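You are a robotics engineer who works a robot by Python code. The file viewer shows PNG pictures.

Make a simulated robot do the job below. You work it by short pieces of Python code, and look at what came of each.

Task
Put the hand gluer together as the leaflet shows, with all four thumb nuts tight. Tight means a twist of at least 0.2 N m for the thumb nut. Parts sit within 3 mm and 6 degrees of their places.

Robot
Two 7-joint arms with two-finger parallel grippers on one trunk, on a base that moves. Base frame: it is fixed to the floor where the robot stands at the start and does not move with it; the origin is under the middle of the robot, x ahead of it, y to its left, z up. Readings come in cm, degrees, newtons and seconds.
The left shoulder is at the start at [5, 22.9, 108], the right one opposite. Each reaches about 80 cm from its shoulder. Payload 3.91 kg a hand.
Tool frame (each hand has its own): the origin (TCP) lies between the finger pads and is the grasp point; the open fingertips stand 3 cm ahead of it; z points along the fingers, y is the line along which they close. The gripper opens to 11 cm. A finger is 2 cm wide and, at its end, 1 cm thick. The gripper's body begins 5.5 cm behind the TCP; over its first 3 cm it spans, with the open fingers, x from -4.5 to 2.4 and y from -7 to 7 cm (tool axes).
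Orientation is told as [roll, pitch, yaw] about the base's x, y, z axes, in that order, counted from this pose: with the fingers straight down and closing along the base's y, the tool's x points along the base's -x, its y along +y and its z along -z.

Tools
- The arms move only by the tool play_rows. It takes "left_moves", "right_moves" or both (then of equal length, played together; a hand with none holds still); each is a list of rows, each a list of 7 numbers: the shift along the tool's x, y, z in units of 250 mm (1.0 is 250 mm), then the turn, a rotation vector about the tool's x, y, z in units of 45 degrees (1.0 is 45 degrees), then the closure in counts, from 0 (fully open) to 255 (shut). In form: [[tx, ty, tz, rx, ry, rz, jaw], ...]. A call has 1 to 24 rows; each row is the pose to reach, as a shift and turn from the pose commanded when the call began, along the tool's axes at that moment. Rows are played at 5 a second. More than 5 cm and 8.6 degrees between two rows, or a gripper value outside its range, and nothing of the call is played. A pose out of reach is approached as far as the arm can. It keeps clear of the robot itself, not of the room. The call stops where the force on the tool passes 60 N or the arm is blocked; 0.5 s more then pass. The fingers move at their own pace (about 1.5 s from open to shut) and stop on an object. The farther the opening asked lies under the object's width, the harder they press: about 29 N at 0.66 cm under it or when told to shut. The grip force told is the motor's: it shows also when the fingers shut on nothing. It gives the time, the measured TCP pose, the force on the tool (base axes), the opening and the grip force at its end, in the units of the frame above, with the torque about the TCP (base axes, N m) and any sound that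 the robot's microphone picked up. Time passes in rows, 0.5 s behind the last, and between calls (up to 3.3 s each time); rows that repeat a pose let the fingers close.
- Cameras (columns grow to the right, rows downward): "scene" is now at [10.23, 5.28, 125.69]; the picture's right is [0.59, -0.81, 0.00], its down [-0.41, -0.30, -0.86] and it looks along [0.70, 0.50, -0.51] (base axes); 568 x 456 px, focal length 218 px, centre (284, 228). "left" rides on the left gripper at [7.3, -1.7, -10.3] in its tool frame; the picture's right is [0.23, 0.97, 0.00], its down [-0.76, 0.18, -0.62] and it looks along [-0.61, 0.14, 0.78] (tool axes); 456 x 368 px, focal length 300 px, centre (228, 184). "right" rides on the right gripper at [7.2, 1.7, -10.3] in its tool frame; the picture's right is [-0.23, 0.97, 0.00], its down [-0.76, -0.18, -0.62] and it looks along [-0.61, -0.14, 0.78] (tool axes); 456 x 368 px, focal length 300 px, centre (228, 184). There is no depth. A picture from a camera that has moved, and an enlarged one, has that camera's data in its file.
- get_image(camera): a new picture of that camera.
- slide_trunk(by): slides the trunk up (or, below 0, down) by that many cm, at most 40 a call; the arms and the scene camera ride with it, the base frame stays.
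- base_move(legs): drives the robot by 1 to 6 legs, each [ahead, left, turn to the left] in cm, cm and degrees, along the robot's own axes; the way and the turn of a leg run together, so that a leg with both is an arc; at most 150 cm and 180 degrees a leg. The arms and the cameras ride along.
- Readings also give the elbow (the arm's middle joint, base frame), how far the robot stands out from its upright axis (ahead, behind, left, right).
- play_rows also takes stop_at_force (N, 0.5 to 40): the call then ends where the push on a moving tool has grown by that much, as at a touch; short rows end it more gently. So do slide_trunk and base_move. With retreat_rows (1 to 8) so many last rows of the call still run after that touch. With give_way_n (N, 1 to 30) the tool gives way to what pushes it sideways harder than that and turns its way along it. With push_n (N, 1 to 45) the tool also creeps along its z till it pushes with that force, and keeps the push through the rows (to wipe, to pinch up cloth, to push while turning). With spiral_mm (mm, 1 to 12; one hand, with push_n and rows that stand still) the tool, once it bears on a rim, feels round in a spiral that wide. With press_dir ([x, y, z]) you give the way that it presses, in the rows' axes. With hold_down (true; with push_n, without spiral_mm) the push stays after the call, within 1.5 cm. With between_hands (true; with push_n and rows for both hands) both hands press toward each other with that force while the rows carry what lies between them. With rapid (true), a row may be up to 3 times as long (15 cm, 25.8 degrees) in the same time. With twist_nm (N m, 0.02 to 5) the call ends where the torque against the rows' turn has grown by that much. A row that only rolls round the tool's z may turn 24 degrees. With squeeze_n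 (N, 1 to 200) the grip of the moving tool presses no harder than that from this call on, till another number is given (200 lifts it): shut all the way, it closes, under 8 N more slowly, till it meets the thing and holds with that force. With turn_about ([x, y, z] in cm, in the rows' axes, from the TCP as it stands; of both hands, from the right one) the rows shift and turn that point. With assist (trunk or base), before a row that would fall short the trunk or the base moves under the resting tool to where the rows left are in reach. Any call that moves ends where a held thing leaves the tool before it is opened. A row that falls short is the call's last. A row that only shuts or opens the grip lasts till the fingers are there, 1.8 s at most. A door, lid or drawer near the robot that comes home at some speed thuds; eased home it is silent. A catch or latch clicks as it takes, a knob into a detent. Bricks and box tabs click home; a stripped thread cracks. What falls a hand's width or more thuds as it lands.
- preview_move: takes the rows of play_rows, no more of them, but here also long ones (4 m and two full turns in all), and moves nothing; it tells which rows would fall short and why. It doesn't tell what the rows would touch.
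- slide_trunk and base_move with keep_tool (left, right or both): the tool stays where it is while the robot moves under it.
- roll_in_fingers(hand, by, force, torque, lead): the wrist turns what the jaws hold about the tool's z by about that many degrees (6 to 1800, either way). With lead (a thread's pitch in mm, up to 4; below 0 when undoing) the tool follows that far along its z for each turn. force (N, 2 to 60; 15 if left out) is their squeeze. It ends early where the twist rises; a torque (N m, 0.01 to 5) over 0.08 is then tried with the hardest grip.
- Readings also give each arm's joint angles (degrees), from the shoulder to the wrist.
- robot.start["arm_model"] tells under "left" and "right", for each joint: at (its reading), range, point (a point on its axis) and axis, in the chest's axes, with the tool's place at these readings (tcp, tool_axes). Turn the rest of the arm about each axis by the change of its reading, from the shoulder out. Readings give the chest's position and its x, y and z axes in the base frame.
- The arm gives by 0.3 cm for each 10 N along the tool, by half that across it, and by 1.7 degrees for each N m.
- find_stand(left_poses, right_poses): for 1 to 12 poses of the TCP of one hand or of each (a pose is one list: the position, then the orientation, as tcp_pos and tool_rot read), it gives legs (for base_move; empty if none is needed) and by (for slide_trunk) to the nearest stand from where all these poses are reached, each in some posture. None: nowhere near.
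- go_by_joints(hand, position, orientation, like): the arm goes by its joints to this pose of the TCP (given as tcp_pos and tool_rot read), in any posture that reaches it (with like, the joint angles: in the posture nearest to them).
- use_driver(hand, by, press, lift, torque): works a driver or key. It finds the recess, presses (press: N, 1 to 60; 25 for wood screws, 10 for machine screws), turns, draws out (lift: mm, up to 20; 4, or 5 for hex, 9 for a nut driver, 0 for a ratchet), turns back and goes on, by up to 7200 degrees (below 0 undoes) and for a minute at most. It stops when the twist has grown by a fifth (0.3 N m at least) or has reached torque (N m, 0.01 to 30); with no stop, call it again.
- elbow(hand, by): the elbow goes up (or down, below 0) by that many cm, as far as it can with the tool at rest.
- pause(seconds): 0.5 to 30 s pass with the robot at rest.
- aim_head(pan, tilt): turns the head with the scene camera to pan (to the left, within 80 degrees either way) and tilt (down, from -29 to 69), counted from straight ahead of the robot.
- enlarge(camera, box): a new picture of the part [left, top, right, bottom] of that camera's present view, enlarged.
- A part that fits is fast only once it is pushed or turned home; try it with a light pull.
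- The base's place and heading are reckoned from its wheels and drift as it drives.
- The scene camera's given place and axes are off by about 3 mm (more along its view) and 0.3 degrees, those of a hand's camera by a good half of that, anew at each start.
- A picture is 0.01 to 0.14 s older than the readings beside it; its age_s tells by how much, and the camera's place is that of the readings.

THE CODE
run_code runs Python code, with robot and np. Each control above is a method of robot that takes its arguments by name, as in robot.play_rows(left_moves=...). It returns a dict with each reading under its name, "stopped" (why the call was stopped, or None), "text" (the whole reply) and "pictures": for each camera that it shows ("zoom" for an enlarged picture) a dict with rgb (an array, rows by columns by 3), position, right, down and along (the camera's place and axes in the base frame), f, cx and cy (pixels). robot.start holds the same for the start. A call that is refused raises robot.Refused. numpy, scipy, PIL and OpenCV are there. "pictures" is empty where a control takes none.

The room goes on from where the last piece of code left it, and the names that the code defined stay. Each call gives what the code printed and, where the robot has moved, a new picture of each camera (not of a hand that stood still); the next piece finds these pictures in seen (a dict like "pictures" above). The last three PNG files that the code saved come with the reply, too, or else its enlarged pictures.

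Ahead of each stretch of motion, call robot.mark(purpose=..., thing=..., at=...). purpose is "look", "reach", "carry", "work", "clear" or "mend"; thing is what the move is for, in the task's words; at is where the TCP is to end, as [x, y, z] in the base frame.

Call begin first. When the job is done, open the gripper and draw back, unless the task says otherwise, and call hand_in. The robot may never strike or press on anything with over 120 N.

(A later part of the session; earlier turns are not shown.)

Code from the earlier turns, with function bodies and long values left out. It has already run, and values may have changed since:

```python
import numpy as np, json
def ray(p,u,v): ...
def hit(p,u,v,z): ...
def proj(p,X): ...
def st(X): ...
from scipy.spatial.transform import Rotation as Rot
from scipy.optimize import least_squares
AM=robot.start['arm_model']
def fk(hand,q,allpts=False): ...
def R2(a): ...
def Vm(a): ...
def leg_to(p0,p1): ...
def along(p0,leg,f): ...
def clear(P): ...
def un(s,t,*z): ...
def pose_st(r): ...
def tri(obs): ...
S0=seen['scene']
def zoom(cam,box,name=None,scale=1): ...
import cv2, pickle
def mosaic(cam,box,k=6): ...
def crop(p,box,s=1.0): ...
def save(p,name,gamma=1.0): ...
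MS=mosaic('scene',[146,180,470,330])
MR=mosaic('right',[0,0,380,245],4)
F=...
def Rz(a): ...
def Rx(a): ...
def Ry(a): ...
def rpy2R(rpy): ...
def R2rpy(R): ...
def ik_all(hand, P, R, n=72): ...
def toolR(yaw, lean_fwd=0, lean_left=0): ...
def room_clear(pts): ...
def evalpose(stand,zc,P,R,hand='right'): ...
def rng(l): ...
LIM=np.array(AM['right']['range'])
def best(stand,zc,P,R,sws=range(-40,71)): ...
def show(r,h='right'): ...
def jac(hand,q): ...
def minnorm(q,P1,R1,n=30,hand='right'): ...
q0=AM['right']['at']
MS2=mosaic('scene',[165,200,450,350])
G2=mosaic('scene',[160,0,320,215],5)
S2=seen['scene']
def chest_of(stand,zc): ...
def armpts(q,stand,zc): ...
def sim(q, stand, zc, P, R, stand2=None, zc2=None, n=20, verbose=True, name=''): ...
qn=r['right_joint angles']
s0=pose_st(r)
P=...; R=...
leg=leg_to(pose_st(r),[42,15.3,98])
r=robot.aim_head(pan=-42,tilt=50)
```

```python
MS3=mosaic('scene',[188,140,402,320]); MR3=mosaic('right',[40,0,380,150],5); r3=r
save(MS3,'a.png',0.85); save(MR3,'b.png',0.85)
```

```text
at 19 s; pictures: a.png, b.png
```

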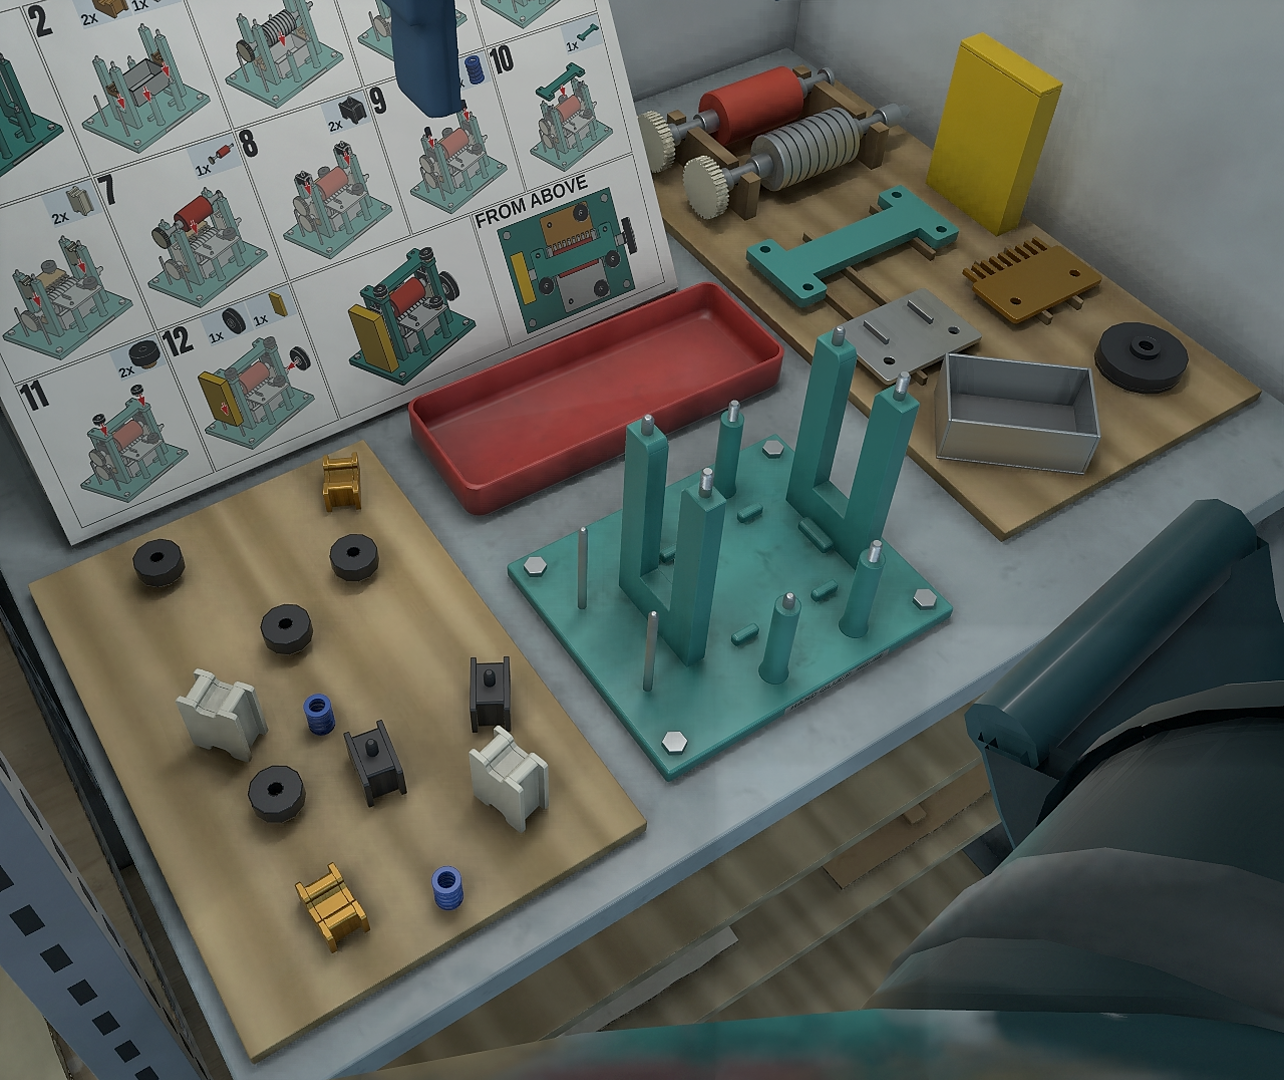

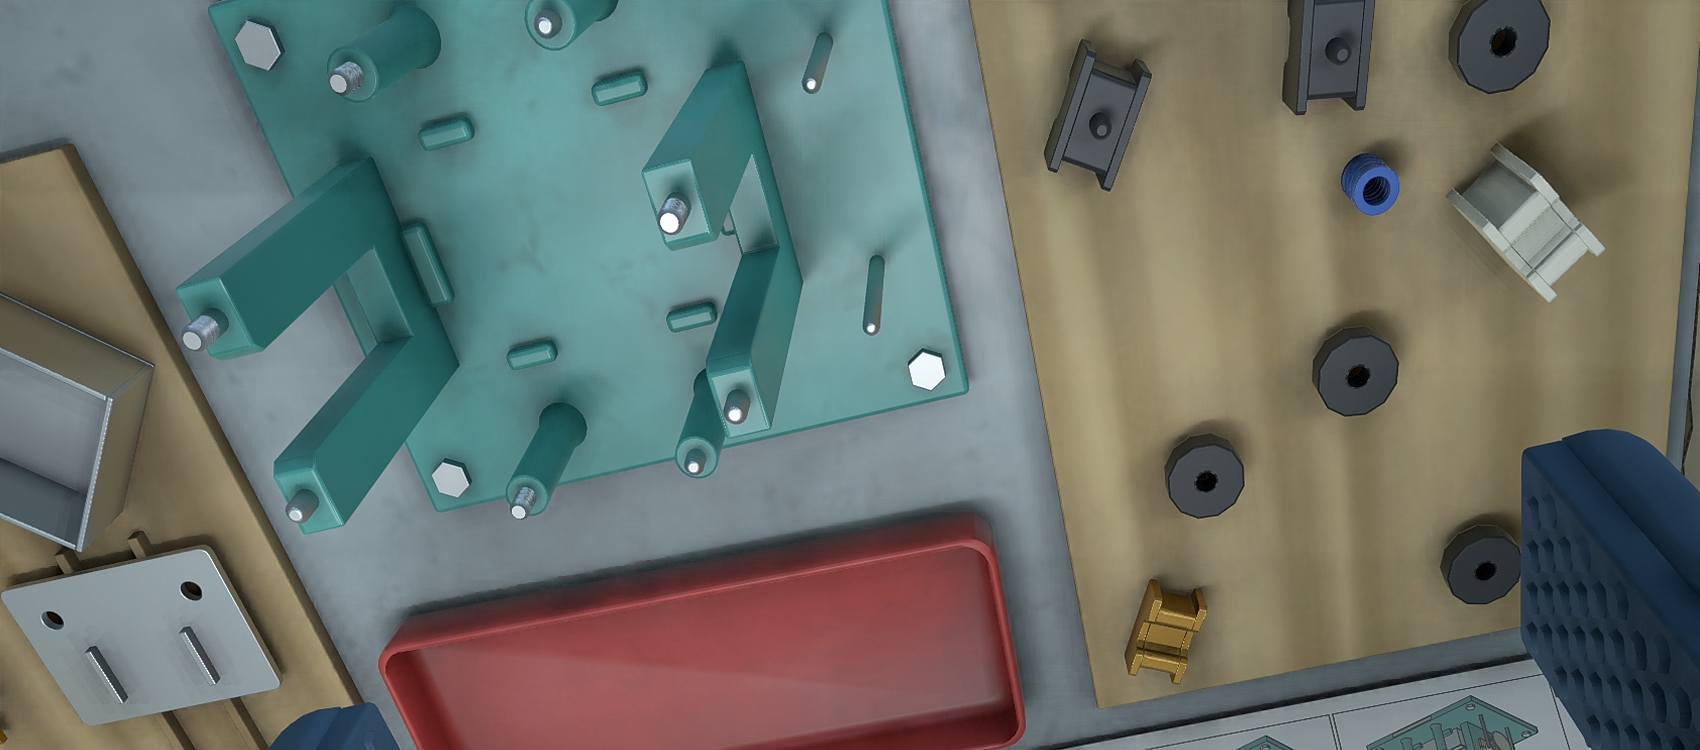

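```python
VIEWS={}; OBS={}
def addview(name,p,cam,stand,obs):
    VIEWS[name]=dict(p={k:v for k,v in p.items() if k!='rgb'},cam=cam,stand=stand); OBS[name]=dict(obs)
o={n:a for n,(a,b) in F.items() if n not in('plateBL','lbBR')}; o['brFR']=o.pop('brH')
o.update(boltFL=(717,743),spr2=(353,769),combH2=(1607,396),brFL=(1227.5,293.5),brBL=(1203,236.5),brBR=(1410,229),trBR=(1539,516),wheel=(1655.5,520.5))
addview('MS',MS,'scene',0,o)
o={n:b for n,(a,b) in F.items() if n not in('plateBL','lbBR')}; o['brFR']=o.pop('brH'); o.update(boltBR=(520.5,388.5))
addview('MR',MR,'right',0,o)
addview('MS2',MS2,'scene',0,dict(fFL=(695,484),fFR=(982,467),fBL=(687.5,398.5),fBR=(955.5,384),tL=(774.5,654),tR=(904,639.5),cL=(748.5,426),cR=(860,414.5),gF=(626.5,604.5),gB=(623,483),boltFR=(986.5,723),boltBL=(610,495),boltFL=(615.5,750),nutA=(451,408),nutB=(348.5,456),nutC=(294,340.5),nutD=(229,607.5),spr1=(319,543),spr2=(302,778),tabH1=(1115,432),tabH2=(1214,427),combH1=(1312,422),combH2=(1409.5,417),brFR=(1269,307),brFL=(1073,315),brBL=(1052,258),brBR=(1240,250),trBL=(1172,454),trFL=(1123.5,531),trFR=(1299,628),trBR=(1338,541),wheel=(1444,540)))
addview('MS3',MS3,'scene',1,dict(fFL=(707,472),fFR=(903,376),fBL=(647.5,418),fBR=(839.5,328.5),tL=(789.5,597),tR=(876.5,544.5),cR=(734.5,404),gF=(653.5,613.5),gB=(583,529.5),boltFR=(925,598),boltBL=(535,565),boltFL=(674.5,741),boltBR=(772.5,447.5),nutA=(353,552),nutB=(285,623.5),nutC=(156.5,557.5),nutD=(275,789),spr1=(317,705.5),spr2=(447,879),tabH1=(889,360),tabH2=(953,330),combH1=(1015,301),combH2=(1075,273),brFR=(940,229),brFL=(806,287),brBL=(766,249),brBR=(897,195),trBL=(947,355),trFL=(945,421),trFR=(1099,435),trBR=(1090,367),wheel=(1145.5,345)))
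addview('MR3',MR3,'right',1,dict(fFL=(669,222),fFR=(193,340),fBL=(734,413),fBR=(296,514),tL=(544,25),tR=(338,84),cL=(693.5,466),cR=(518,511),gF=(811,84),gB=(871.5,328),boltFR=(258,45),boltBL=(926,370),boltBR=(450,478),nutA=(1206,481),nutB=(1357.5,375),nutC=(1484.5,570.5),nutD=(1503,41),spr1=(1376,189.5),tabH1=(191,590.5),tabH2=(52.5,620)))
GP=dict(fx=5.87,fy=2.32,zf=90.7,zb=90.2,px=2.73,py=5.85,zp=83.3,zs=83.7,gx=-8.9,gy=3.15,zg=83.3,bxl=-9.7,bxr=6.9,by=6.7,zbolt=77.1)
def gpts(g):
    return dict(fFL=(-g['fx'],-g['fy'],g['zf']),fFR=(g['fx'],-g['fy'],g['zf']),fBL=(-g['fx'],g['fy'],g['zb']),fBR=(g['fx'],g['fy'],g['zb']),
      tL=(-g['px'],-g['py'],g['zp']),tR=(g['px'],-g['py'],g['zs']),cL=(-g['px'],g['py'],g['zp']),cR=(g['px'],g['py'],g['zs']),gF=(g['gx'],-g['gy'],g['zg']),gB=(g['gx'],g['gy'],g['zg']),
      boltFL=(g['bxl'],-g['by'],g['zbolt']),boltBL=(g['bxl'],g['by'],g['zbolt']),boltFR=(g['bxr'],-g['by'],g['zbolt']),boltBR=(g['bxr'],g['by'],g['zbolt']))
STAND={0:np.r_[un(79,56),-9.9],1:np.r_[un(79,56),-9.9]}   # G origin in base frame, yaw
CAL={'scene':np.zeros(6),'right':np.zeros(6),'left':np.zeros(6)}
VN={}; PTS={}
SAMEZ=[['nutA','nutB','nutC','nutD'],['spr1','spr2'],['tabH1','tabH2'],['combH1','combH2'],['brFR','brFL','brBL','brBR'],['trBL','trFL','trFR','trBR']]
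def camG(p,cal,sd,vn=None):
    R=np.c_[p['right'],p['down'],p['along']]; u,_,vt=np.linalg.svd(R); R=u@vt; o=np.array(p['position'],float)
    c=cal if vn is None else cal+vn
    o=o+R@c[:3]; R=R@Rot.from_rotvec(np.radians(c[3:])).as_matrix()
    Q=Rz(-sd[2]); o=Q@(o-[sd[0],sd[1],0]); R=Q@R
    d=dict(p); d.update(position=o,right=R[:,0],down=R[:,1],along=R[:,2]); return d
def projN(p,X):
    X=np.atleast_2d(np.array(X,float))-p['position']; z=X@p['along']
    return np.c_[p['cx']+p['f']*(X@p['right'])/z,p['cy']+p['f']*(X@p['down'])/z]
def BA(verbose=True,sv=(0.03,0.05)):
    gk=list(GP); free=sorted({n for o in OBS.values() for n in o if n not in gpts(GP)})
    for n in free:
        if n not in PTS:
            L=[(camG(VIEWS[v]['p'],CAL[VIEWS[v]['cam']],STAND[VIEWS[v]['stand']]),*OBS[v][n]) for v in OBS if n in OBS[v]]
            PTS[n]=tri(L)[0] if len(L)>1 else hit(L[0][0],L[0][1],L[0][2],78)
    sk=list(STAND); vk=list(VIEWS); ck=['scene','right']
    x0=np.concatenate([[GP[k] for k in gk]]+[STAND[k] for k in sk]+[CAL[k] for k in ck]+[VN.get(v,np.zeros(6)) for v in vk]+[PTS[n] for n in free])
    def unpack(x):
        i=len(gk); g=dict(zip(gk,x[:i])); S={};C={};V={};P=gpts(g)
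        for k in sk: S[k]=x[i:i+3]; i+=3
        for k in ck: C[k]=x[i:i+6]; i+=6
        for k in vk: V[k]=x[i:i+6]; i+=6
        for k in free: P[k]=x[i:i+3]; i+=3
        return g,S,C,V,P
    def res(x,det=False):
        g,S,C,V,P=unpack(x); out=[]; D={}
        for v in vk:
            w=VIEWS[v]; c=camG(w['p'],C[w['cam']],S[w['stand']],V[v]); ns=list(OBS[v])
            e=projN(c,[P[n] for n in ns])-np.array([OBS[v][n] for n in ns]); D[v]=dict(zip(ns,e)); out.append(e.ravel()/w.get('sig',0.8))
            out.append(V[v]/np.r_[[sv[0]]*3,[sv[1]]*3])
        out.append(C['scene']/np.r_[0.3,0.3,0.5,0.3,0.3,0.3]); out.append(C['right']/np.r_[0.17,0.17,0.25,0.17,0.17,0.17])
        for grp in SAMEZ:
            z=np.array([P[n][2] for n in grp if n in P]); out.append((z-z.mean())/0.02)
        out.append(np.array([P[n][2]-PTS[n][2] for n in free])/5)
        out.extend(EXTRA(g,S,C,V,P))
        return D if det else np.concatenate(out)
    sol=least_squares(res,x0,loss='soft_l1',f_scale=2,x_scale='jac',max_nfev=30)
    g,S,C,V,P=unpack(sol.x); GP.update(g); STAND.update(S); CAL.update(C); VN.update(V); PTS.update({k:np.array(v) for k,v in P.items()})
    D=res(sol.x,True); cov=np.linalg.pinv(sol.jac.T@sol.jac); sg=unpack(np.sqrt(np.diag(cov)))
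    if verbose:
        print({k:round(float(v),3) for k,v in GP.items()})
        for k in sk: print('stand',k,STAND[k].round(3),sg[1][k].round(3))
        for k in ck: print('cal',k,CAL[k].round(3),sg[2][k].round(3))
        for v in vk:
            e=np.array(list(D[v].values())); print(v,'rms %.2f'%np.sqrt((e**2).mean()),VN[v].round(2),{n:x.round(1).tolist() for n,x in D[v].items() if np.abs(x).max()>2.5*VIEWS[v].get('sig',0.8)})
def EXTRA(g,S,C,V,P): return []
BA()
for n in PTS:
    if n not in gpts(GP): print(n,PTS[n].round(2))
```

```text
{'fx': 5.791, 'fy': 2.292, 'zf': 91.047, 'zb': 90.556, 'px': 2.707, 'py': 5.795, 'zp': 83.64, 'zs': 84.071, 'gx': -8.791, 'gy': 3.097, 'zg': 83.588, 'bxl': -9.591, 'bxr': 6.996, 'by': 6.578, 'zbolt': 77.473}
stand 0 [ 86.881  42.7   -10.032] [0.137 0.148 0.151]
stand 1 [ 86.711  42.413 -10.261] [0.144 0.147 0.15 ]
cal scene [-0.046 -0.306  0.071 -0.137  0.048 -0.471] [0.148 0.173 0.231 0.086 0.111 0.116]
cal right [-0.036 -0.006  0.163 -0.018 -0.014  0.096] [0.121 0.136 0.196 0.065 0.099 0.124]
MS rms 0.52 [ 0.   -0.    0.01  0.01 -0.   -0.02] {}
MR rms 0.59 [-0.01  0.01 -0.01  0.03  0.   -0.  ] {}
MS2 rms 0.72 [-0.01 -0.   -0.02  0.02  0.01  0.01] {'nutB': [0.0, -4.6]}
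MS3 rms 0.74 [ 0.01  0.    0.   -0.03 -0.01  0.  ] {'trFL': [4.1, -0.0]}
MR3 rms 0.47 [ 0.   -0.01  0.01 -0.03 -0.    0.01] {}
brBL [17.23 20.63 78.51]
brBR [28.78 20.48 78.51]
brFL [17.17 16.08 78.51]
brFR [28.76 15.95 78.51]
combH1 [28.09  8.04 78.12]
combH2 [33.48  7.97 78.12]
nutA [-17.92  11.76  78.77]
nutB [-23.01   9.33  78.76]
nutC [-26.98  17.1   78.77]
nutD [-27.41   0.84  78.77]
spr1 [-23.74   3.91  78.87]
spr2 [-22.8   -7.43  78.87]
tabH1 [17.31  8.18 78.09]
tabH2 [22.7   8.12 78.09]
trBL [18.88  5.21 80.11]
trBR [25.22 -0.25 80.13]
trFL [15.06  0.98 80.13]
trFR [21.39 -4.56 80.13]
wheel [31.15  0.12 78.84]
at 19 s; pictures: none, as the robot has not moved
```

```python
del OBS['MS2']['nutB']; del OBS['MS3']['trFL']
NOM=dict(fx=5.8,fy=2.3,px=2.7,py=5.8,gx=-8.8,gy=3.1,bxl=-9.6,bxr=7.0,by=6.6)
def EXTRA(g,S,C,V,P): return [np.array([(g[k]-v)/0.005 for k,v in NOM.items()])]
BA()
PIC=dict(MS=MS,MS2=MS2,MR=MR,MS3=MS3,MR3=MR3)
def CG(v): 
    w=VIEWS[v]; c=camG(PIC[v],CAL[w['cam']],STAND[w['stand']],VN.get(v)); return c
def around(c,X,rad,size=420):
    X=np.array(X,float); u=proj(c,X); d=(X-c['position'])@c['along']; h=rad*c['f']/d
    x0,y0=int(u[0]-h),int(u[1]-h); n=int(2*h)
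    return crop(c,[x0,y0,x0+n,y0+n],size/n)
def draw(c,polys,col=(255,255,0),gamma=1.0):
    a=np.asarray(c['rgb']).astype(np.float32)
    if gamma!=1: a=255*(a/255)**gamma
    a=np.ascontiguousarray(a.astype(np.uint8))
    for P in polys:
        u=projN(c,P)-0.5
        if len(u)==1: cv2.drawMarker(a,tuple(int(round(x)) for x in u[0]),col,cv2.MARKER_CROSS,9,1)
        else: cv2.polylines(a,[np.round(u*16).astype(np.int32)],False,col,1,cv2.LINE_AA,4)
    o=dict(c); o['rgb']=a; return o
def sheet(L,name,cols=3,gamma=1.0):
    h=max(p['rgb'].shape[0] for p in L); w=max(p['rgb'].shape[1] for p in L); rows=(len(L)+cols-1)//cols
    a=np.zeros((rows*h,min(cols,len(L))*w,3),np.uint8)
    for i,p in enumerate(L):
        im=p['rgb']; a[(i//cols)*h:(i//cols)*h+im.shape[0],(i%cols)*w:(i%cols)*w+im.shape[1]]=im
    save(dict(rgb=a),name,gamma)
def boxw(x0,x1,y0,y1,z0,z1):
    L=[[(x0,y0,z),(x1,y0,z),(x1,y1,z),(x0,y1,z),(x0,y0,z)] for z in (z0,z1)]
    return L+[[(x,y,z0),(x,y,z1)] for x in (x0,x1) for y in (y0,y1)]
def circ(c,r,ax=2,n=40):
    a=np.linspace(0,2*np.pi,n+1); P=np.zeros((n+1,3)); i,j=[(1,2),(0,2),(0,1)][ax]; P[:,i]=r*np.cos(a); P[:,j]=r*np.sin(a); return P+np.array(c,float)
def xf(polys,x,y,yaw,z=0): return [np.array(P,float)@Rz(yaw).T+[x,y,z] for P in polys]
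# frame corners
def T2(*a):
    X,e=tri([(CG(v),u,w) for v,u,w in a]); return X.round(2),np.abs(e).max()
print('post top',T2(('MR3',643,171),('MS3',724,497)),T2(('MR3',690,159),('MS3',703,509)),T2(('MR3',712,241),('MS3',681,487)))
print('slot floor L',T2(('MR3',778,245),('MS3',640,575)),'R',T2(('MR3',412,337),('MS3',812,489)))
print('post foot',T2(('MR3',741,61),('MS3',695,666)),T2(('MR3',802,281),('MS3',620,583)),T2(('MR3',459,364),('MS3',786,497)))
print('board',T2(('MS',646,284),('MS3',362,441),('MR3',1098,708)),T2(('MS',1827,653),('MS3',1260,393)),T2(('MS',626,824),('MS3',646,824)))
B1=[-27.9,-5.2,77.6]; B2=[-15.9,17.7,77.6]
cr=[around(CG(v),B,2.6) for B in (B1,B2) for v in ('MS','MS3')]+[around(CG('MR3'),B2,2.6),around(CG('MS2'),B1,2.6)]
sheet(cr,'a.png',3,0.8)
```

```text
{'fx': 5.799, 'fy': 2.299, 'zf': 91.006, 'zb': 90.507, 'px': 2.703, 'py': 5.801, 'zp': 83.579, 'zs': 84.025, 'gx': -8.801, 'gy': 3.1, 'zg': 83.532, 'bxl': -9.6, 'bxr': 7.0, 'by': 6.596, 'zbolt': 77.413}
stand 0 [ 86.9    42.704 -10.027] [0.122 0.144 0.149]
stand 1 [ 86.733  42.419 -10.255] [0.122 0.144 0.148]
cal scene [-0.027 -0.281  0.043 -0.132  0.037 -0.478] [0.143 0.15  0.188 0.08  0.108 0.11 ]
cal right [-0.043 -0.012  0.153 -0.027 -0.009  0.099] [0.119 0.132 0.19  0.063 0.095 0.12 ]
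MS rms 0.52 [ 0.   -0.    0.01  0.01 -0.   -0.02] {}
MR rms 0.61 [-0.    0.01 -0.01  0.03  0.   -0.  ] {}
MS2 rms 0.44 [-0.01 -0.01 -0.02  0.02  0.01  0.  ] {}
MS3 rms 0.53 [ 0.    0.    0.   -0.03 -0.01  0.  ] {}
MR3 rms 0.48 [ 0.   -0.01  0.01 -0.03 -0.    0.01] {}
post top (array([-5.38, -3.2 , 89.96]), np.float64(1.4)) (array([-6.46, -3.16, 89.76]), np.float64(2.3)) (array([-6.34, -1.33, 89.43]), np.float64(1.9))
slot floor L (array([-6.41,  1.22, 80.18]), np.float64(0.5)) R (array([ 5.36,  1.43, 79.61]), np.float64(0.2))
post foot (array([-6.18, -3.31, 77.29]), np.float64(6.8)) (array([-6.42,  2.98, 77.58]), np.float64(0.6)) (array([ 5.08,  3.01, 77.58]), np.float64(0.7))
board (array([-13.1 ,  20.8 ,  76.72]), np.float64(0.2)) (array([36.51, -5.45, 76.49]), np.float64(1.2)) (array([-13.05,  -9.18,  76.61]), np.float64(0.3))
at 19 s; pictures: a.png
```

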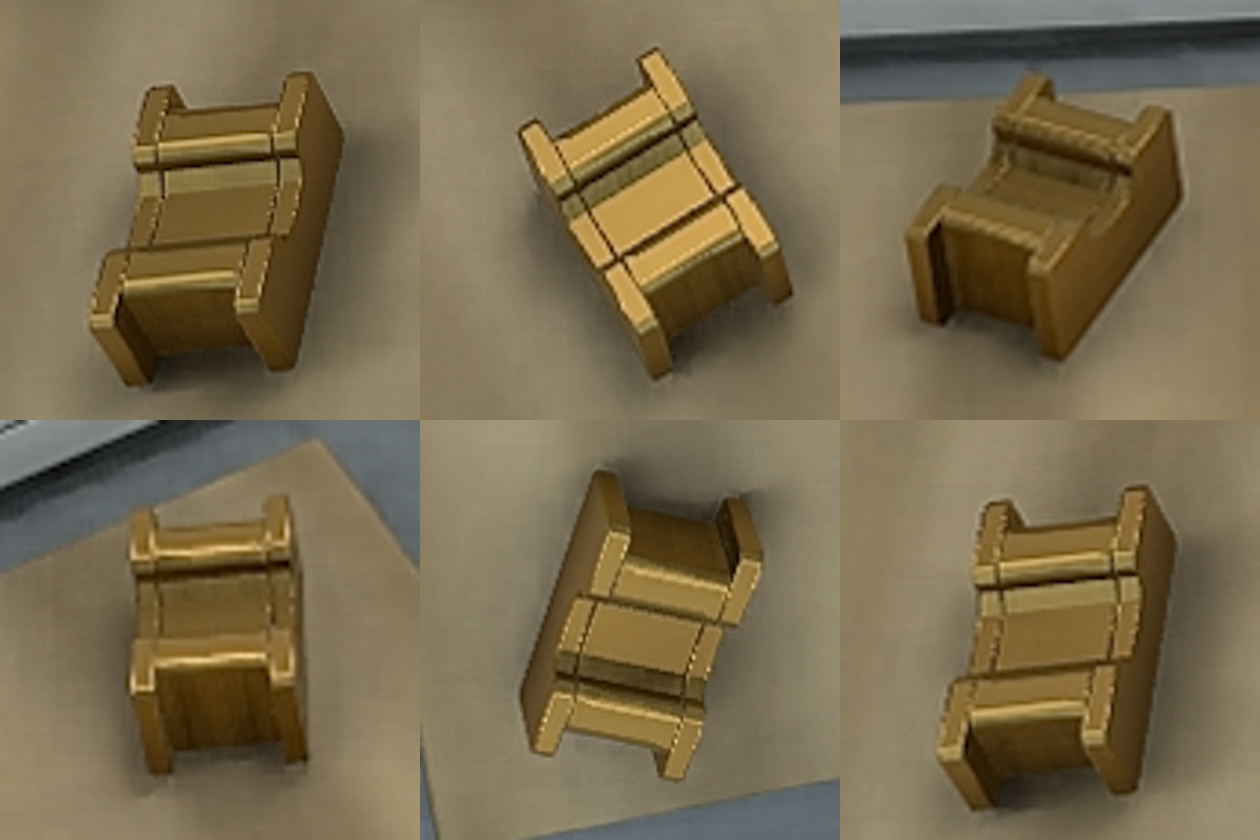

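```python
from scipy.ndimage import map_coordinates, gaussian_filter
# model: dict(box=[(x0,x1,y0,y1,z0,z1)], cyl=[(centre3,ax,r,h0,h1)], edges=[polylines], occ=[boxes only hiding])
def samples(M,camo,step=0.12,counts=None):
    P=[];Tn=[];cn=[]
    def seg(a,b,trim=0.1):
        a=np.array(a,float);b=np.array(b,float);L=np.linalg.norm(b-a)
        n=max(1,int((L-2*trim)/step)) if counts is None else counts[len(cn)]
        cn.append(n); f=(np.arange(n)+0.5)/n; tr=min(trim/max(L,1e-6),0.3); f=tr+f*(1-2*tr)
        P.append(a+np.outer(f,b-a)); Tn.append(np.tile((b-a)/max(L,1e-9),(n,1)))
    def ring(c,ax,r):
        n=max(12,int(2*np.pi*r/step*1.5)) if counts is None else counts[len(cn)]
        cn.append(n); a=np.arange(n)*2*np.pi/n; i,j=[(1,2),(0,2),(0,1)][ax]
        p=np.zeros((n,3));t=np.zeros((n,3));p[:,i]=r*np.cos(a);p[:,j]=r*np.sin(a);t[:,i]=-np.sin(a);t[:,j]=np.cos(a);P.append(p+c);Tn.append(t)
    for b in M.get('box',[]):
        for pl in boxw(*b):
            for a,c in zip(pl[:-1],pl[1:]): seg(a,c)
    for pl in M.get('edges',[]):
        for a,c in zip(pl[:-1],pl[1:]): seg(a,c)
    for c,ax,r in M.get('rings',[]): ring(np.array(c,float),ax,r)
    for cy in M.get('cyl',[]):
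        c,ax,r,h0,h1=cy[:5]; fl=cy[5] if len(cy)>5 else 'abs'
        e=np.eye(3)[ax]; c=np.array(c,float); c=c-e*(c@e)
        if 'a' in fl: ring(c+e*h0,ax,r)
        if 'b' in fl: ring(c+e*h1,ax,r)
        if 's' in fl:
            v=camo-c; v=v-e*(v@e); d=np.linalg.norm(v); v/=d; w=np.cross(e,v); ca=min(r/d,0.99); sa=np.sqrt(1-ca*ca)
            for s in (1,-1):
                o=c+r*(ca*v+s*sa*w); seg(o+e*h0,o+e*h1,0.05)
    return np.vstack(P),np.vstack(Tn),cn
def hidden(M,P,o,eps=0.025):
    H=np.zeros(len(P),bool); D=o-P; D=np.where(np.abs(D)<1e-9,1e-9,D)
    for b in M.get('box',[])+M.get('occ',[]):
        lo=np.array(b[0::2])+eps; hi=np.array(b[1::2])-eps
        t0=(lo-P)/D; t1=(hi-P)/D; a=np.minimum(t0,t1).max(1); c=np.maximum(t0,t1).min(1); H|=(a<c)&(c>0)&(a<1)
    for cy in M.get('cyl',[])+M.get('occc',[]):
        c,ax,r,h0,h1=cy[:5]; ij=[(1,2),(0,2),(0,1)][ax]; p=(P-np.array(c,float))[:,ij]; d=D[:,ij]
        A=(d*d).sum(1);B=(p*d).sum(1);C=(p*p).sum(1)-(r-eps)**2; disc=B*B-A*C; ok=disc>0; s=np.sqrt(np.maximum(disc,0))
        ta=(h0+eps-P[:,ax])/D[:,ax]; tb=(h1-eps-P[:,ax])/D[:,ax]
        a=np.maximum((-B-s)/A,np.minimum(ta,tb)); c_=np.minimum((-B+s)/A,np.maximum(ta,tb)); H|=ok&(a<c_)&(c_>0)&(a<1)
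    return H
def poseRT(x): return Rot.from_euler('xyz',[x.get('rx',0),x.get('ry',0),x.get('yaw',0)],degrees=True).as_matrix(),np.array([x.get('x',0),x.get('y',0),x.get('z',0)],float)
_gc={}
def gradimg(c,sig):
    k=(id(c['rgb']),sig)
    if k not in _gc:
        if len(_gc)>12: _gc.clear()
        a=np.sqrt(np.asarray(c['rgb']).astype(np.float32)+4)*16; _gc[k]=(cv2.GaussianBlur(a,(0,0),sig),c['rgb'])
    return _gc[k][0]
def efit(mk,x,free,cams,rng=(0.25,0.15,0.08,0.05,0.04),occ=None,step=0.12,prior=None,verbose=True,thr=2.0):
    x=dict(x); x00=dict(x)
    for rg in rng:
        data=[]
        R,t=poseRT(x); M=mk(x)
        for ci,c in enumerate(cams):
            ol=R.T@(c['position']-t); P,Tn,cn=samples(M,ol,step); vis=~hidden(M,P,ol); W=P@R.T+t
            if occ is not None: vis&=~occ(c,W)
            u=projN(c,W); tu=projN(c,W+0.01*Tn@R.T)-u; L=np.linalg.norm(tu,axis=1); dep=(W-c['position'])@c['along']; ppc=c['f']/np.median(dep)
            vis&=L>0.002*ppc; nrm=np.c_[-tu[:,1],tu[:,0]]/np.maximum(L,1e-9)[:,None]
            h,w=c['rgb'].shape[:2]; N=max(2.0,rg*ppc); vis&=(u[:,0]>N+3)&(u[:,0]<w-N-3)&(u[:,1]>N+3)&(u[:,1]<h-N-3)&(dep>1)
            idx=np.where(vis)[0]
            if len(idx)==0: continue
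            img=gradimg(c,1.0); s=np.arange(-N-1,N+1.01,0.5); pts=u[idx,None,:]+s[None,:,None]*nrm[idx,None,:]-0.5
            tg=np.c_[nrm[idx,1],-nrm[idx,0]]
            prof=sum(np.stack([map_coordinates(img[...,k],[pts[...,1]+d*tg[:,1:2],pts[...,0]+d*tg[:,0:1]],order=1,mode='nearest') for k in range(3)],-1) for d in (-1.5,0,1.5))/3
            g=np.linalg.norm(prof[:,2:]-prof[:,:-2],axis=2); s2=s[1:-1]
            pk=np.zeros_like(g,bool); pk[:,1:-1]=(g[:,1:-1]>=g[:,:-2])&(g[:,1:-1]>g[:,2:])
            sc=np.where(pk,np.sqrt(g)*np.exp(-0.5*(s2/(0.8*N))**2),0); j=sc.argmax(1).clip(1,g.shape[1]-2); ar=np.arange(len(j))
            gm=g[ar,j]; den=g[ar,j-1]-2*gm+g[ar,j+1]; off=np.where(den<-1e-6,0.5*(g[ar,j-1]-g[ar,j+1])/np.minimum(den,-1e-6),0).clip(-1,1)
            ok=(sc.max(1)>0)&(gm>thr); d=s2[j]+0.5*off
            idx=idx[ok]; data.append((c,cn,idx,u[idx]+d[ok,None]*nrm[idx],nrm[idx],np.sqrt(np.minimum(gm[ok],12)/12),ppc))
        def res(v):
            y=dict(x); y.update(zip(free,v)); R,t=poseRT(y); M=mk(y); out=[]
            for c,cn,idx,ut,nr,wg,ppc in data:
                P,_,_=samples(M,R.T@(c['position']-t),step,cn); out.append(((projN(c,P[idx]@R.T+t)-ut)*nr).sum(1)*wg/max(0.7,0.25*rg*ppc))
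            out.append(np.array([(y[k]-x00[k])/((prior or {}).get(k,30 if k in('yaw','rx','ry') else 1)) for k in free]))
            return np.concatenate(out)
        sol=least_squares(res,[x[k] for k in free],loss='cauchy',max_nfev=12,x_scale='jac'); x.update(zip(free,sol.x))
    if verbose: print({k:round(float(x[k]),3) for k in free},'n',len(sol.fun),'med %.2f'%np.median(np.abs(sol.fun)))
    return x
def overlay(c,mk,x,col=(255,255,0),gamma=0.8,occ=None,step=0.06):
    R,t=poseRT(x); M=mk(x); ol=R.T@(c['position']-t); P,Tn,_=samples(M,ol,step); vis=~hidden(M,P,ol); W=P@R.T+t
    if occ is not None: vis&=~occ(c,W)
    a=np.ascontiguousarray((255*(np.asarray(c['rgb']).astype(np.float32)/255)**gamma).astype(np.uint8))
    for u in projN(c,W[vis])-0.5:
        if np.abs(u).max()<1e4: cv2.circle(a,(int(u[0]*16),int(u[1]*16)),12,col,-1,cv2.LINE_AA,4)
    o=dict(c); o['rgb']=a; return o
def mk_block(x):
    w,wi,l,lc,h,nw=x['w']/2,x['wi']/2,x['l']/2,x['lc']/2,x['h'],x.get('nw',0.75)
    E=[];occ=[(-wi,wi,-lc,lc,0,h-x.get('nd',0.6)),(-w,-wi,-l,l,0,h-x.get('nd',0.6)),(wi,w,-l,l,0,h-x.get('nd',0.6))]
    for sy in (1,-1):
        ya,yb=sorted((sy*nw,sy*l)); yc,yd=sorted((sy*nw,sy*lc)); occ+=[(-w,-wi,ya,yb,0,h),(wi,w,ya,yb,0,h),(-wi,wi,yc,yd,0,h)]
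        for sx in (1,-1):
            for z,nn in ((0,x.get('nb',0)),(h,nw if x.get('nd',0.6)>0 else 0)):
                E.append([(sx*w,sy*nn,z),(sx*w,sy*l,z),(sx*wi,sy*l,z),(sx*wi,sy*lc,z)])
            E+=[[(sx*w,sy*l,0),(sx*w,sy*l,h)],[(sx*wi,sy*l,0),(sx*wi,sy*l,h)]]
        E+=[[(-wi,sy*lc,z),(wi,sy*lc,z)] for z in (0,h)]
    return dict(edges=E,occ=occ)
ZB=76.62
BR=dict(w=2.0,wi=1.35,l=3.6,lc=2.65,h=1.6,z=ZB)
cams=[CG(v) for v in ('MS','MS2','MS3')]
b1=efit(mk_block,dict(BR,x=-27.9,y=-5.15,yaw=3),['x','y','yaw'],cams)
b1=efit(mk_block,b1,['x','y','yaw','w','wi','l','lc','h','z'],cams,rng=(0.12,0.08,0.06,0.05))
cams2=cams+[CG('MR3'),CG('MR')]
b2=efit(mk_block,dict(b1,x=-15.9,y=17.7,yaw=-28),['x','y','yaw'],cams2)
b2=efit(mk_block,b2,['x','y','yaw','w','wi','l','lc','h','z'],cams2,rng=(0.12,0.08,0.06,0.05))
sheet([overlay(around(CG(v),[b['x'],b['y'],77.5],2.6),mk_block,b) for b,v in ((b1,'MS'),(b1,'MS3'),(b1,'MS2'),(b2,'MS'),(b2,'MS3'),(b2,'MR3'))],'a.png')
```

```text
{'x': -27.862, 'y': -5.065, 'yaw': 2.561} n 329 med 0.61
{'x': -27.91, 'y': -5.018, 'yaw': 1.946, 'w': 1.979, 'wi': 1.401, 'l': 3.532, 'lc': 2.56, 'h': 1.583, 'z': 76.472} n 366 med 0.53
{'x': -15.929, 'y': 17.953, 'yaw': -24.563} n 657 med 0.95
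{'x': -15.941, 'y': 17.574, 'yaw': -25.255, 'w': 1.937, 'wi': 1.384, 'l': 3.167, 'lc': 2.366, 'h': 1.545, 'z': 76.937} n 703 med 0.43
at 19 s; pictures: a.png
```

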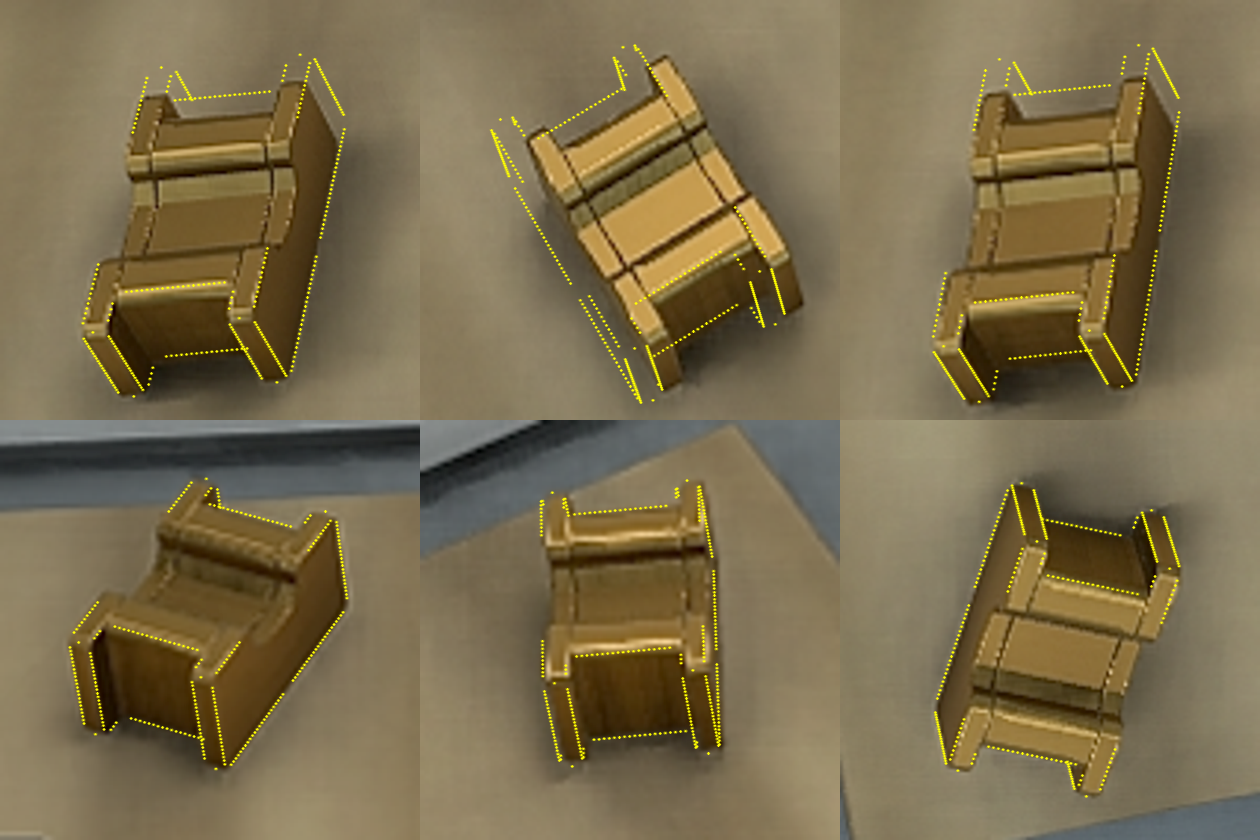

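```python
b1=efit(mk_block,dict(b2,x=-27.65,y=-5.4,yaw=3),['x','y','yaw','z'],cams)
b1=efit(mk_block,b1,['x','y','yaw','w','wi','l','lc','h','z'],cams,rng=(0.08,0.06,0.05))
def mk_frame(x):
    B=[];C=[];E=[];occ=[]
    for sx in (1,-1):
        a,b=sx*5.8-x['pw']/2,sx*5.8+x['pw']/2
        for sy in (1,-1):
            ya,yb=sorted((sy*x['yi'],sy*x['yo'])); occ.append((a,b,ya,yb,x['zpl'],x['zt']))
            E+=[[(xx,sy*x['yo'],x['zpl']),(xx,sy*x['yo'],x['zt'])] for xx in (a,b)]+[[(xx,sy*x['yi'],x['zfl']),(xx,sy*x['yi'],x['zt']-0.3)] for xx in (a,b)]
            E.append([(a,sy*(x['yi']+0.3),x['zt']),(a,sy*x['yo'],x['zt']),(b,sy*x['yo'],x['zt']),(b,sy*(x['yi']+0.3),x['zt'])])
            C.append(((sx*5.8,sy*2.3,0),2,x['rs'],x['zt']+0.1,(GP['zf'] if sy<0 else GP['zb'])-0.25,'s'))
            C.append(((sx*2.7,sy*5.8,0),2,x['rp'],x['zpl']+1,x['zpt'],'bs'))
            C.append(((sx*2.7,sy*5.8,0),2,x['rs'],x['zpt']+0.1,(GP['zs'] if sx>0 else GP['zp'])-0.25,'s'))
        occ.append((a,b,-x['yi']-0.1,x['yi']+0.1,x['zpl'],x['zfl']))
        E.append([(a,-x['yi'],x['zfl']),(b,-x['yi'],x['zfl']),(b,x['yi'],x['zfl']),(a,x['yi'],x['zfl']),(a,-x['yi'],x['zfl'])])
        E.append([(a,-x['yo'],x['zpl']),(b,-x['yo'],x['zpl']),(b,x['yo'],x['zpl']),(a,x['yo'],x['zpl']),(a,-x['yo'],x['zpl'])])
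        C.append(((-8.8,sx*3.1,0),2,x['rg'],x['zpl']+0.2,GP['zg']-0.3,'s'))
    B.append((x['xl'],x['xr'],-x['yp'],x['yp'],x['zpl']-0.8,x['zpl']))
    return dict(box=B,cyl=C,edges=E,occ=occ)
FR=dict(pw=1.2,yi=1.3,yo=3.2,zpl=77.2,zt=89.7,zfl=79.9,rs=0.3,rp=0.6,zpt=82.7,rg=0.2,xl=-10.7,xr=8.1,yp=7.7)
FR=efit(mk_frame,FR,list(FR),cams2,rng=(0.3,0.2,0.12,0.08,0.06),step=0.3)
sheet([overlay(around(CG(v),[-1,0,82],12.5,700),mk_frame,FR,step=0.2) for v in ('MS3','MR3')],'a.png')
sheet([overlay(around(CG(v),[b['x'],b['y'],77.5],2.6),mk_block,b) for b,v in ((b1,'MS'),(b1,'MS3'),(b1,'MS2'))],'b.png')
```

```text
{'x': -27.687, 'y': -5.493, 'yaw': 2.391, 'z': 77.011} n 414 med 0.35
{'x': -27.687, 'y': -5.5, 'yaw': 2.344, 'w': 1.953, 'wi': 1.369, 'l': 3.14, 'lc': 2.345, 'h': 1.54, 'z': 77.022} n 418 med 0.28
{'pw': 1.153, 'yi': 1.323, 'yo': 3.177, 'zpl': 77.06, 'zt': 89.553, 'zfl': 79.842, 'rs': 0.298, 'rp': 0.64, 'zpt': 82.888, 'rg': 0.248, 'xl': -10.778, 'xr': 8.142, 'yp': 7.673} n 4881 med 0.60
at 19 s; pictures: a.png, b.png
```

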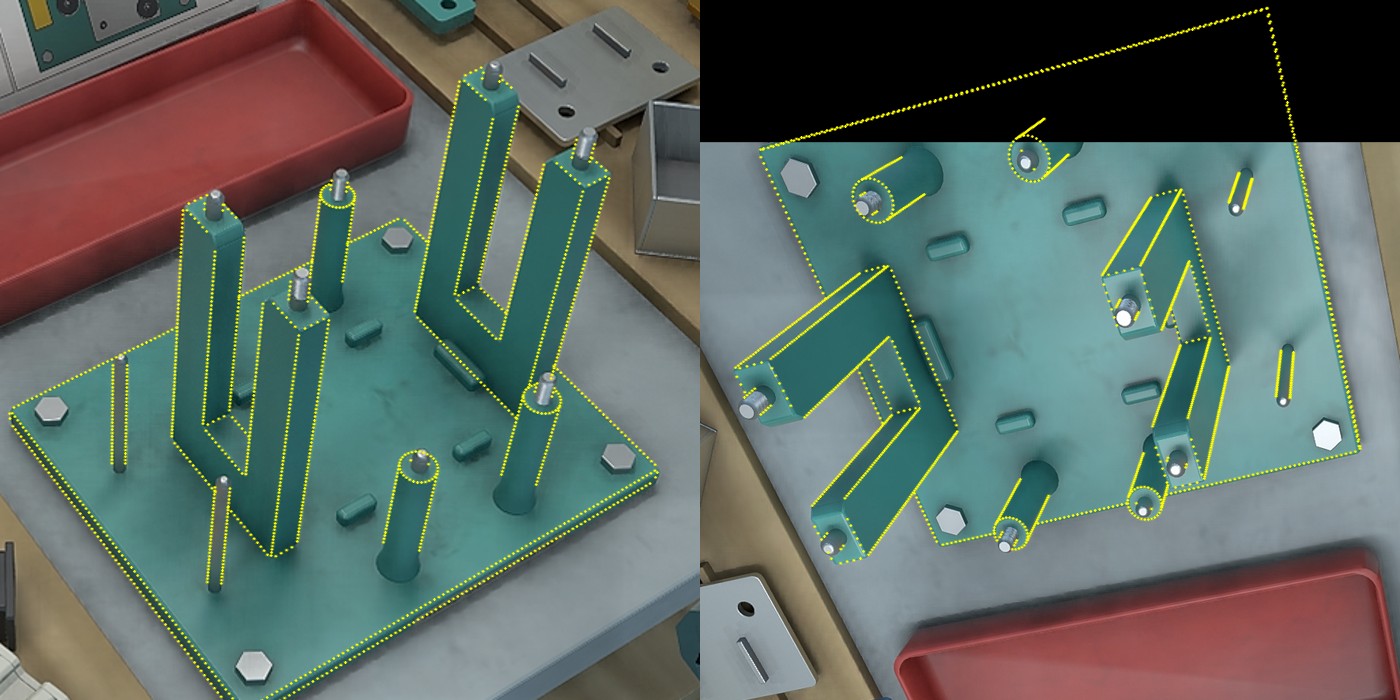

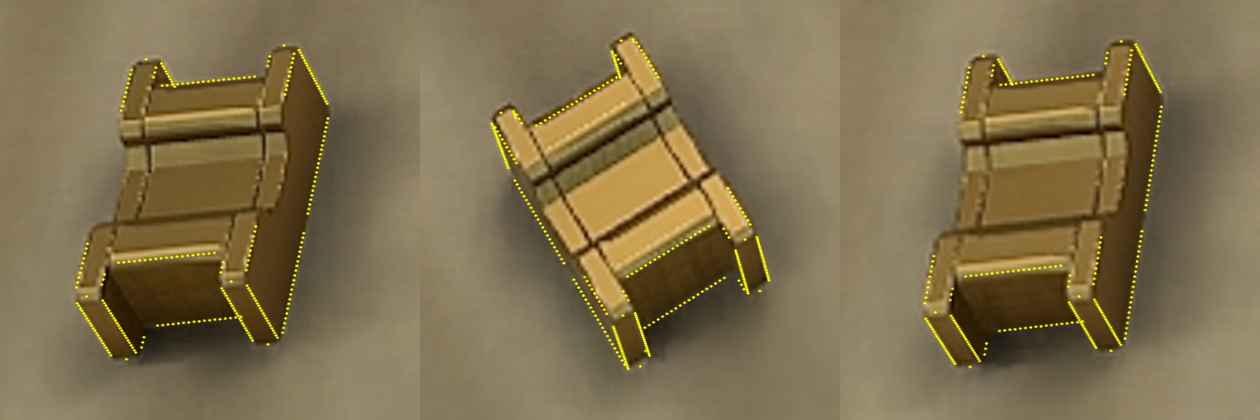

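```python
ZB=76.98
print('leaflet BL',T2(('MS',322,280),('MS2',255,298),('MS3',72,545)),'BR',T2(('MS',1087,246),('MS2',947,264),('MS3',678,288),('MR',574,686)))
print('leaflet mid',T2(('MS',852,89),('MS2',735,126),('MS3',474,213)))
cams=[CG(v) for v in ('MS','MS2','MS3','MR','MR3')]
def hz(v,u,w,z): return hit(CG(v),u,w,z).round(2)
print('black',T2(('MS',386,580),('MS3',371,743),('MR3',1340,53)),T2(('MS',553,564),('MS3',489,676),('MR3',1101,127)))
print('white',T2(('MS',283,435),('MS3',197,671),('MR3',1553,298)),T2(('MS',241,456),('MS3',178,703),('MR3',1602,251)))
print('white1',T2(('MS',505,628),('MS3',503,729)),T2(('MS',455,640),('MS3',472,748)))
CUR=dict(stand=1)
def toG(P,R=None):
    sd=STAND[CUR['stand']]; Q=Rz(-sd[2]); Pg=Q@(np.array(P,float)-[sd[0],sd[1],0])
    return Pg if R is None else (Pg,Q@R)
def toB(P):
    sd=STAND[CUR['stand']]; return Rz(sd[2])@np.array(P,float)+[sd[0],sd[1],0]
def tool(rr=None):
    rr=rr or r; return toG(rr['right_tcp_pos'],rpy2R(rr['right_tool_rot']))
def jaw_of(w): return float(np.clip(255*(1-w/11.0),0,255))
JAW=[0.0]
def path_rows(wps,rad=4.0,vmax=4.0,wmax=7.5,ramp=2.5,start=None,endramp=None):
    P0_,R0_=start or tool()
    Ps=[P0_];Rs=[R0_];Js=[JAW[0]]
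    for w in wps:
        Ps.append(np.array(w[0],float)); Rs.append(Rs[-1] if len(w)<2 or w[1] is None else w[1]); Js.append(Js[-1] if len(w)<3 or w[2] is None else w[2])
    n=len(Ps)-1; rv=[Rot.from_matrix(Rs[i+1]@Rs[i].T).as_rotvec() for i in range(n)]
    def lin(u):
        i=min(int(u),n-1); f=u-i
        return Ps[i]+(Ps[i+1]-Ps[i])*f, Rot.from_rotvec(rv[i]*f).as_matrix()@Rs[i], Js[i]+(Js[i+1]-Js[i])*f
    L=[max(np.linalg.norm(Ps[i+1]-Ps[i]),1e-6) for i in range(n)]
    rads=rad if hasattr(rad,'__len__') else [rad]*n
    def at(u):
        P,R,J=lin(u); k=int(round(u))
        if 0<k<n:
            a=min(rads[k-1]/L[k-1],0.5); b=min(rads[k-1]/L[k],0.5)
            if k-a<u<k+b:
                f=0.5*(u-k+a)/a if u<k else 0.5+0.5*(u-k)/b
                P=(1-f)**2*lin(k-a)[0]+2*f*(1-f)*Ps[k]+f*f*lin(k+b)[0]
        return P,R,J
    U=np.linspace(0,n,n*80+1); D=[at(u) for u in U]
    c=np.r_[0,np.cumsum([max(np.linalg.norm(b[0]-a[0])/vmax,np.degrees(Rot.from_matrix(b[1]@a[1].T).magnitude())/wmax,1e-6) for a,b in zip(D[:-1],D[1:])])]
    er=ramp if endramp is None else endramp
    for N in range(1,200):
        k=np.arange(N)+0.5; v=np.minimum(1,np.minimum(k/ramp,(N-k)/er))
        if v.sum()>=c[-1]: break
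    s=np.cumsum(v)/v.sum()*c[-1]
    return [at(np.interp(x,c,U)) for x in s],(P0_,R0_)
def rows_of(poses,start):
    P0_,R0_=start
    return [[float(x) for x in np.r_[R0_.T@(P-P0_)/25,np.degrees(Rot.from_matrix(R0_.T@R).as_rotvec())/45,J]] for P,R,J in poses]
def G2st(P): return st(toB(P))
def check(poses,verbose=True):
    q=np.array(r['right_joint angles']); Rc=np.array(r['chest axes']).T; o=np.array(r['chest position']); sd=pose_st(r); sd[:2]=st(o)[:2]; cm=99;mg=99; Q=Rz(STAND[CUR['stand']][2]); dm=0
    for P,R,J in poses:
        Pc=Rc.T@(toB(P)-o); Rcc=Rc.T@Q@R; d=np.linalg.norm(Pc-19*Rcc[:,2]-[5,-22.9,0]); dm=max(dm,d)
        if d>60.8: print('OUT OF REACH',P.round(1),d); return None
        q=minnorm(q,Pc,Rcc,2)[-1]; pts,E=armpts(q,sd,o[2]); cm=min(cm,room_clear(pts)); mg=min(mg,np.minimum(q-LIM[:,0],LIM[:,1]-q).min())
    if verbose: print('plan: rows',len(poses),'clear %.1f margin %.0f reach %.1f'%(cm,mg,dm),'q',q.round(0),'elbow',E.round(0))
    return cm,mg
def rep():
    P,R=tool(); print('t',r['time'],'G',P.round(2),'rpy',R2rpy(R).round(1),'F',r['right_force'],'M',r['right_moment'],'w',r['right_width'],'gf',r['right_grip_force'],'| stop:',r['stopped'])
    print('   q',r['right_joint angles'],'elbow',st(r['right_elbow']).round(1),'chest z',r['chest position'][2])
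    known=('time','left_','right_','trunk travel','robot x','stands out','chest','head pan')
    for l in r['text'].split('\n'):
        if l.strip() and not l.startswith(known): print(' !',l)
def play(poses,start,**kw):
    global r
    while poses:
        n=len(poses); k=n if n<=24 else int(np.ceil(n/np.ceil(n/24))); ch=poses[:k]; poses=poses[k:]
        r=robot.play_rows(right_moves=rows_of(ch,start),**kw); JAW[0]=ch[-1][2]; start=(ch[-1][0],ch[-1][1])
        if r['stopped']: break
    rep(); return r
def go(wps,dry=False,tail=(),minclear=1.0,kw={},**pk):
    poses,start=path_rows(wps,**pk); poses+=[(poses[-1][0],poses[-1][1],j) for j in tail]
    c=check(poses)
    if dry: return poses
    assert c is not None and c[0]>minclear and c[1]>-0.5,'unsafe plan'
    return play(poses,start,**kw)
def mark(purpose,thing,P): robot.mark(purpose=purpose,thing=thing,at=[float(x) for x in toB(P).round(1)])
def TR(yaw,fwd=0,left=0): return toolR(yaw,fwd,left)
print(tool())
```

```text
leaflet BL (array([-30.5 ,  22.18,  76.86]), np.float64(0.5)) BR (array([11.39, 22.31, 76.63]), np.float64(1.4))
leaflet mid (array([-1.54, 26.46, 85.08]), np.float64(1.8))
black (array([-22.7 ,  -0.09,  80.02]), np.float64(1.7)) (array([-16.08,   0.28,  79.91]), np.float64(1.8))
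white (array([-28.21,   7.44,  80.88]), np.float64(4.1)) (array([-29.67,   6.39,  80.77]), np.float64(2.9))
white1 (array([-17.4 ,  -3.39,  81.13]), np.float64(0.4)) (array([-19.19,  -3.68,  81.21]), np.float64(3.2))
(array([-11.77516796,  -2.39383559, 116.49      ]), array([[ 0.0114269 , -0.99992855, -0.00351037],
       [-0.99993319, -0.01143294,  0.00170532],
       [-0.00174533,  0.00349065, -0.99999238]]))
at 19 s; pictures: none, as the robot has not moved
```

```python
BRD=dict(w=1.96,wi=1.38,l=3.16,lc=2.36,h=1.55)
Pg=np.array([b2['x'],b2['y'],ZB+0.6+3]); Rg=TR(90+b2['yaw'])
mark('reach','brass bearing block',Pg)
go([(Pg+[0,-1,12],Rg,jaw_of(4.5)),(Pg+[0,0,3.5],Rg,jaw_of(3.8))],rad=8)
def grab(box=(60,0,400,240),k=4,name='a.png',g=0.85):
    m=mosaic('right',box,k)
    if name: save(m,name,g)
    return m
def CC(m,vn=None): return camG(m,CAL[m['cam']],STAND[CUR['stand']],vn)
H1=grab((0,0,456,240),3); rH1=r
```

```text
plan: rows 13 clear 8.9 margin 1 reach 53.1 q [  70.   39.  -85.   67. -101.   77. -117.] elbow [ 79.  49. 110.]
t 22.3 G [-15.97  17.84  84.18] rpy [-0.   0.1 64.8] F [1.0, 0.4, -0.2] M [-0.03, -0.02, 0.03] w 3.78 gf 0.2 | stop: None
   q [68.8, 38.4, -84.1, 65.1, -101.9, 76.4, -118.6] elbow [ 78.3  49.  110.5] chest z 119.62
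 ! right joints allow a turn about the tool's z of: [290.0, -50.0]
at 22 s; pictures: scene, right, a.png
```

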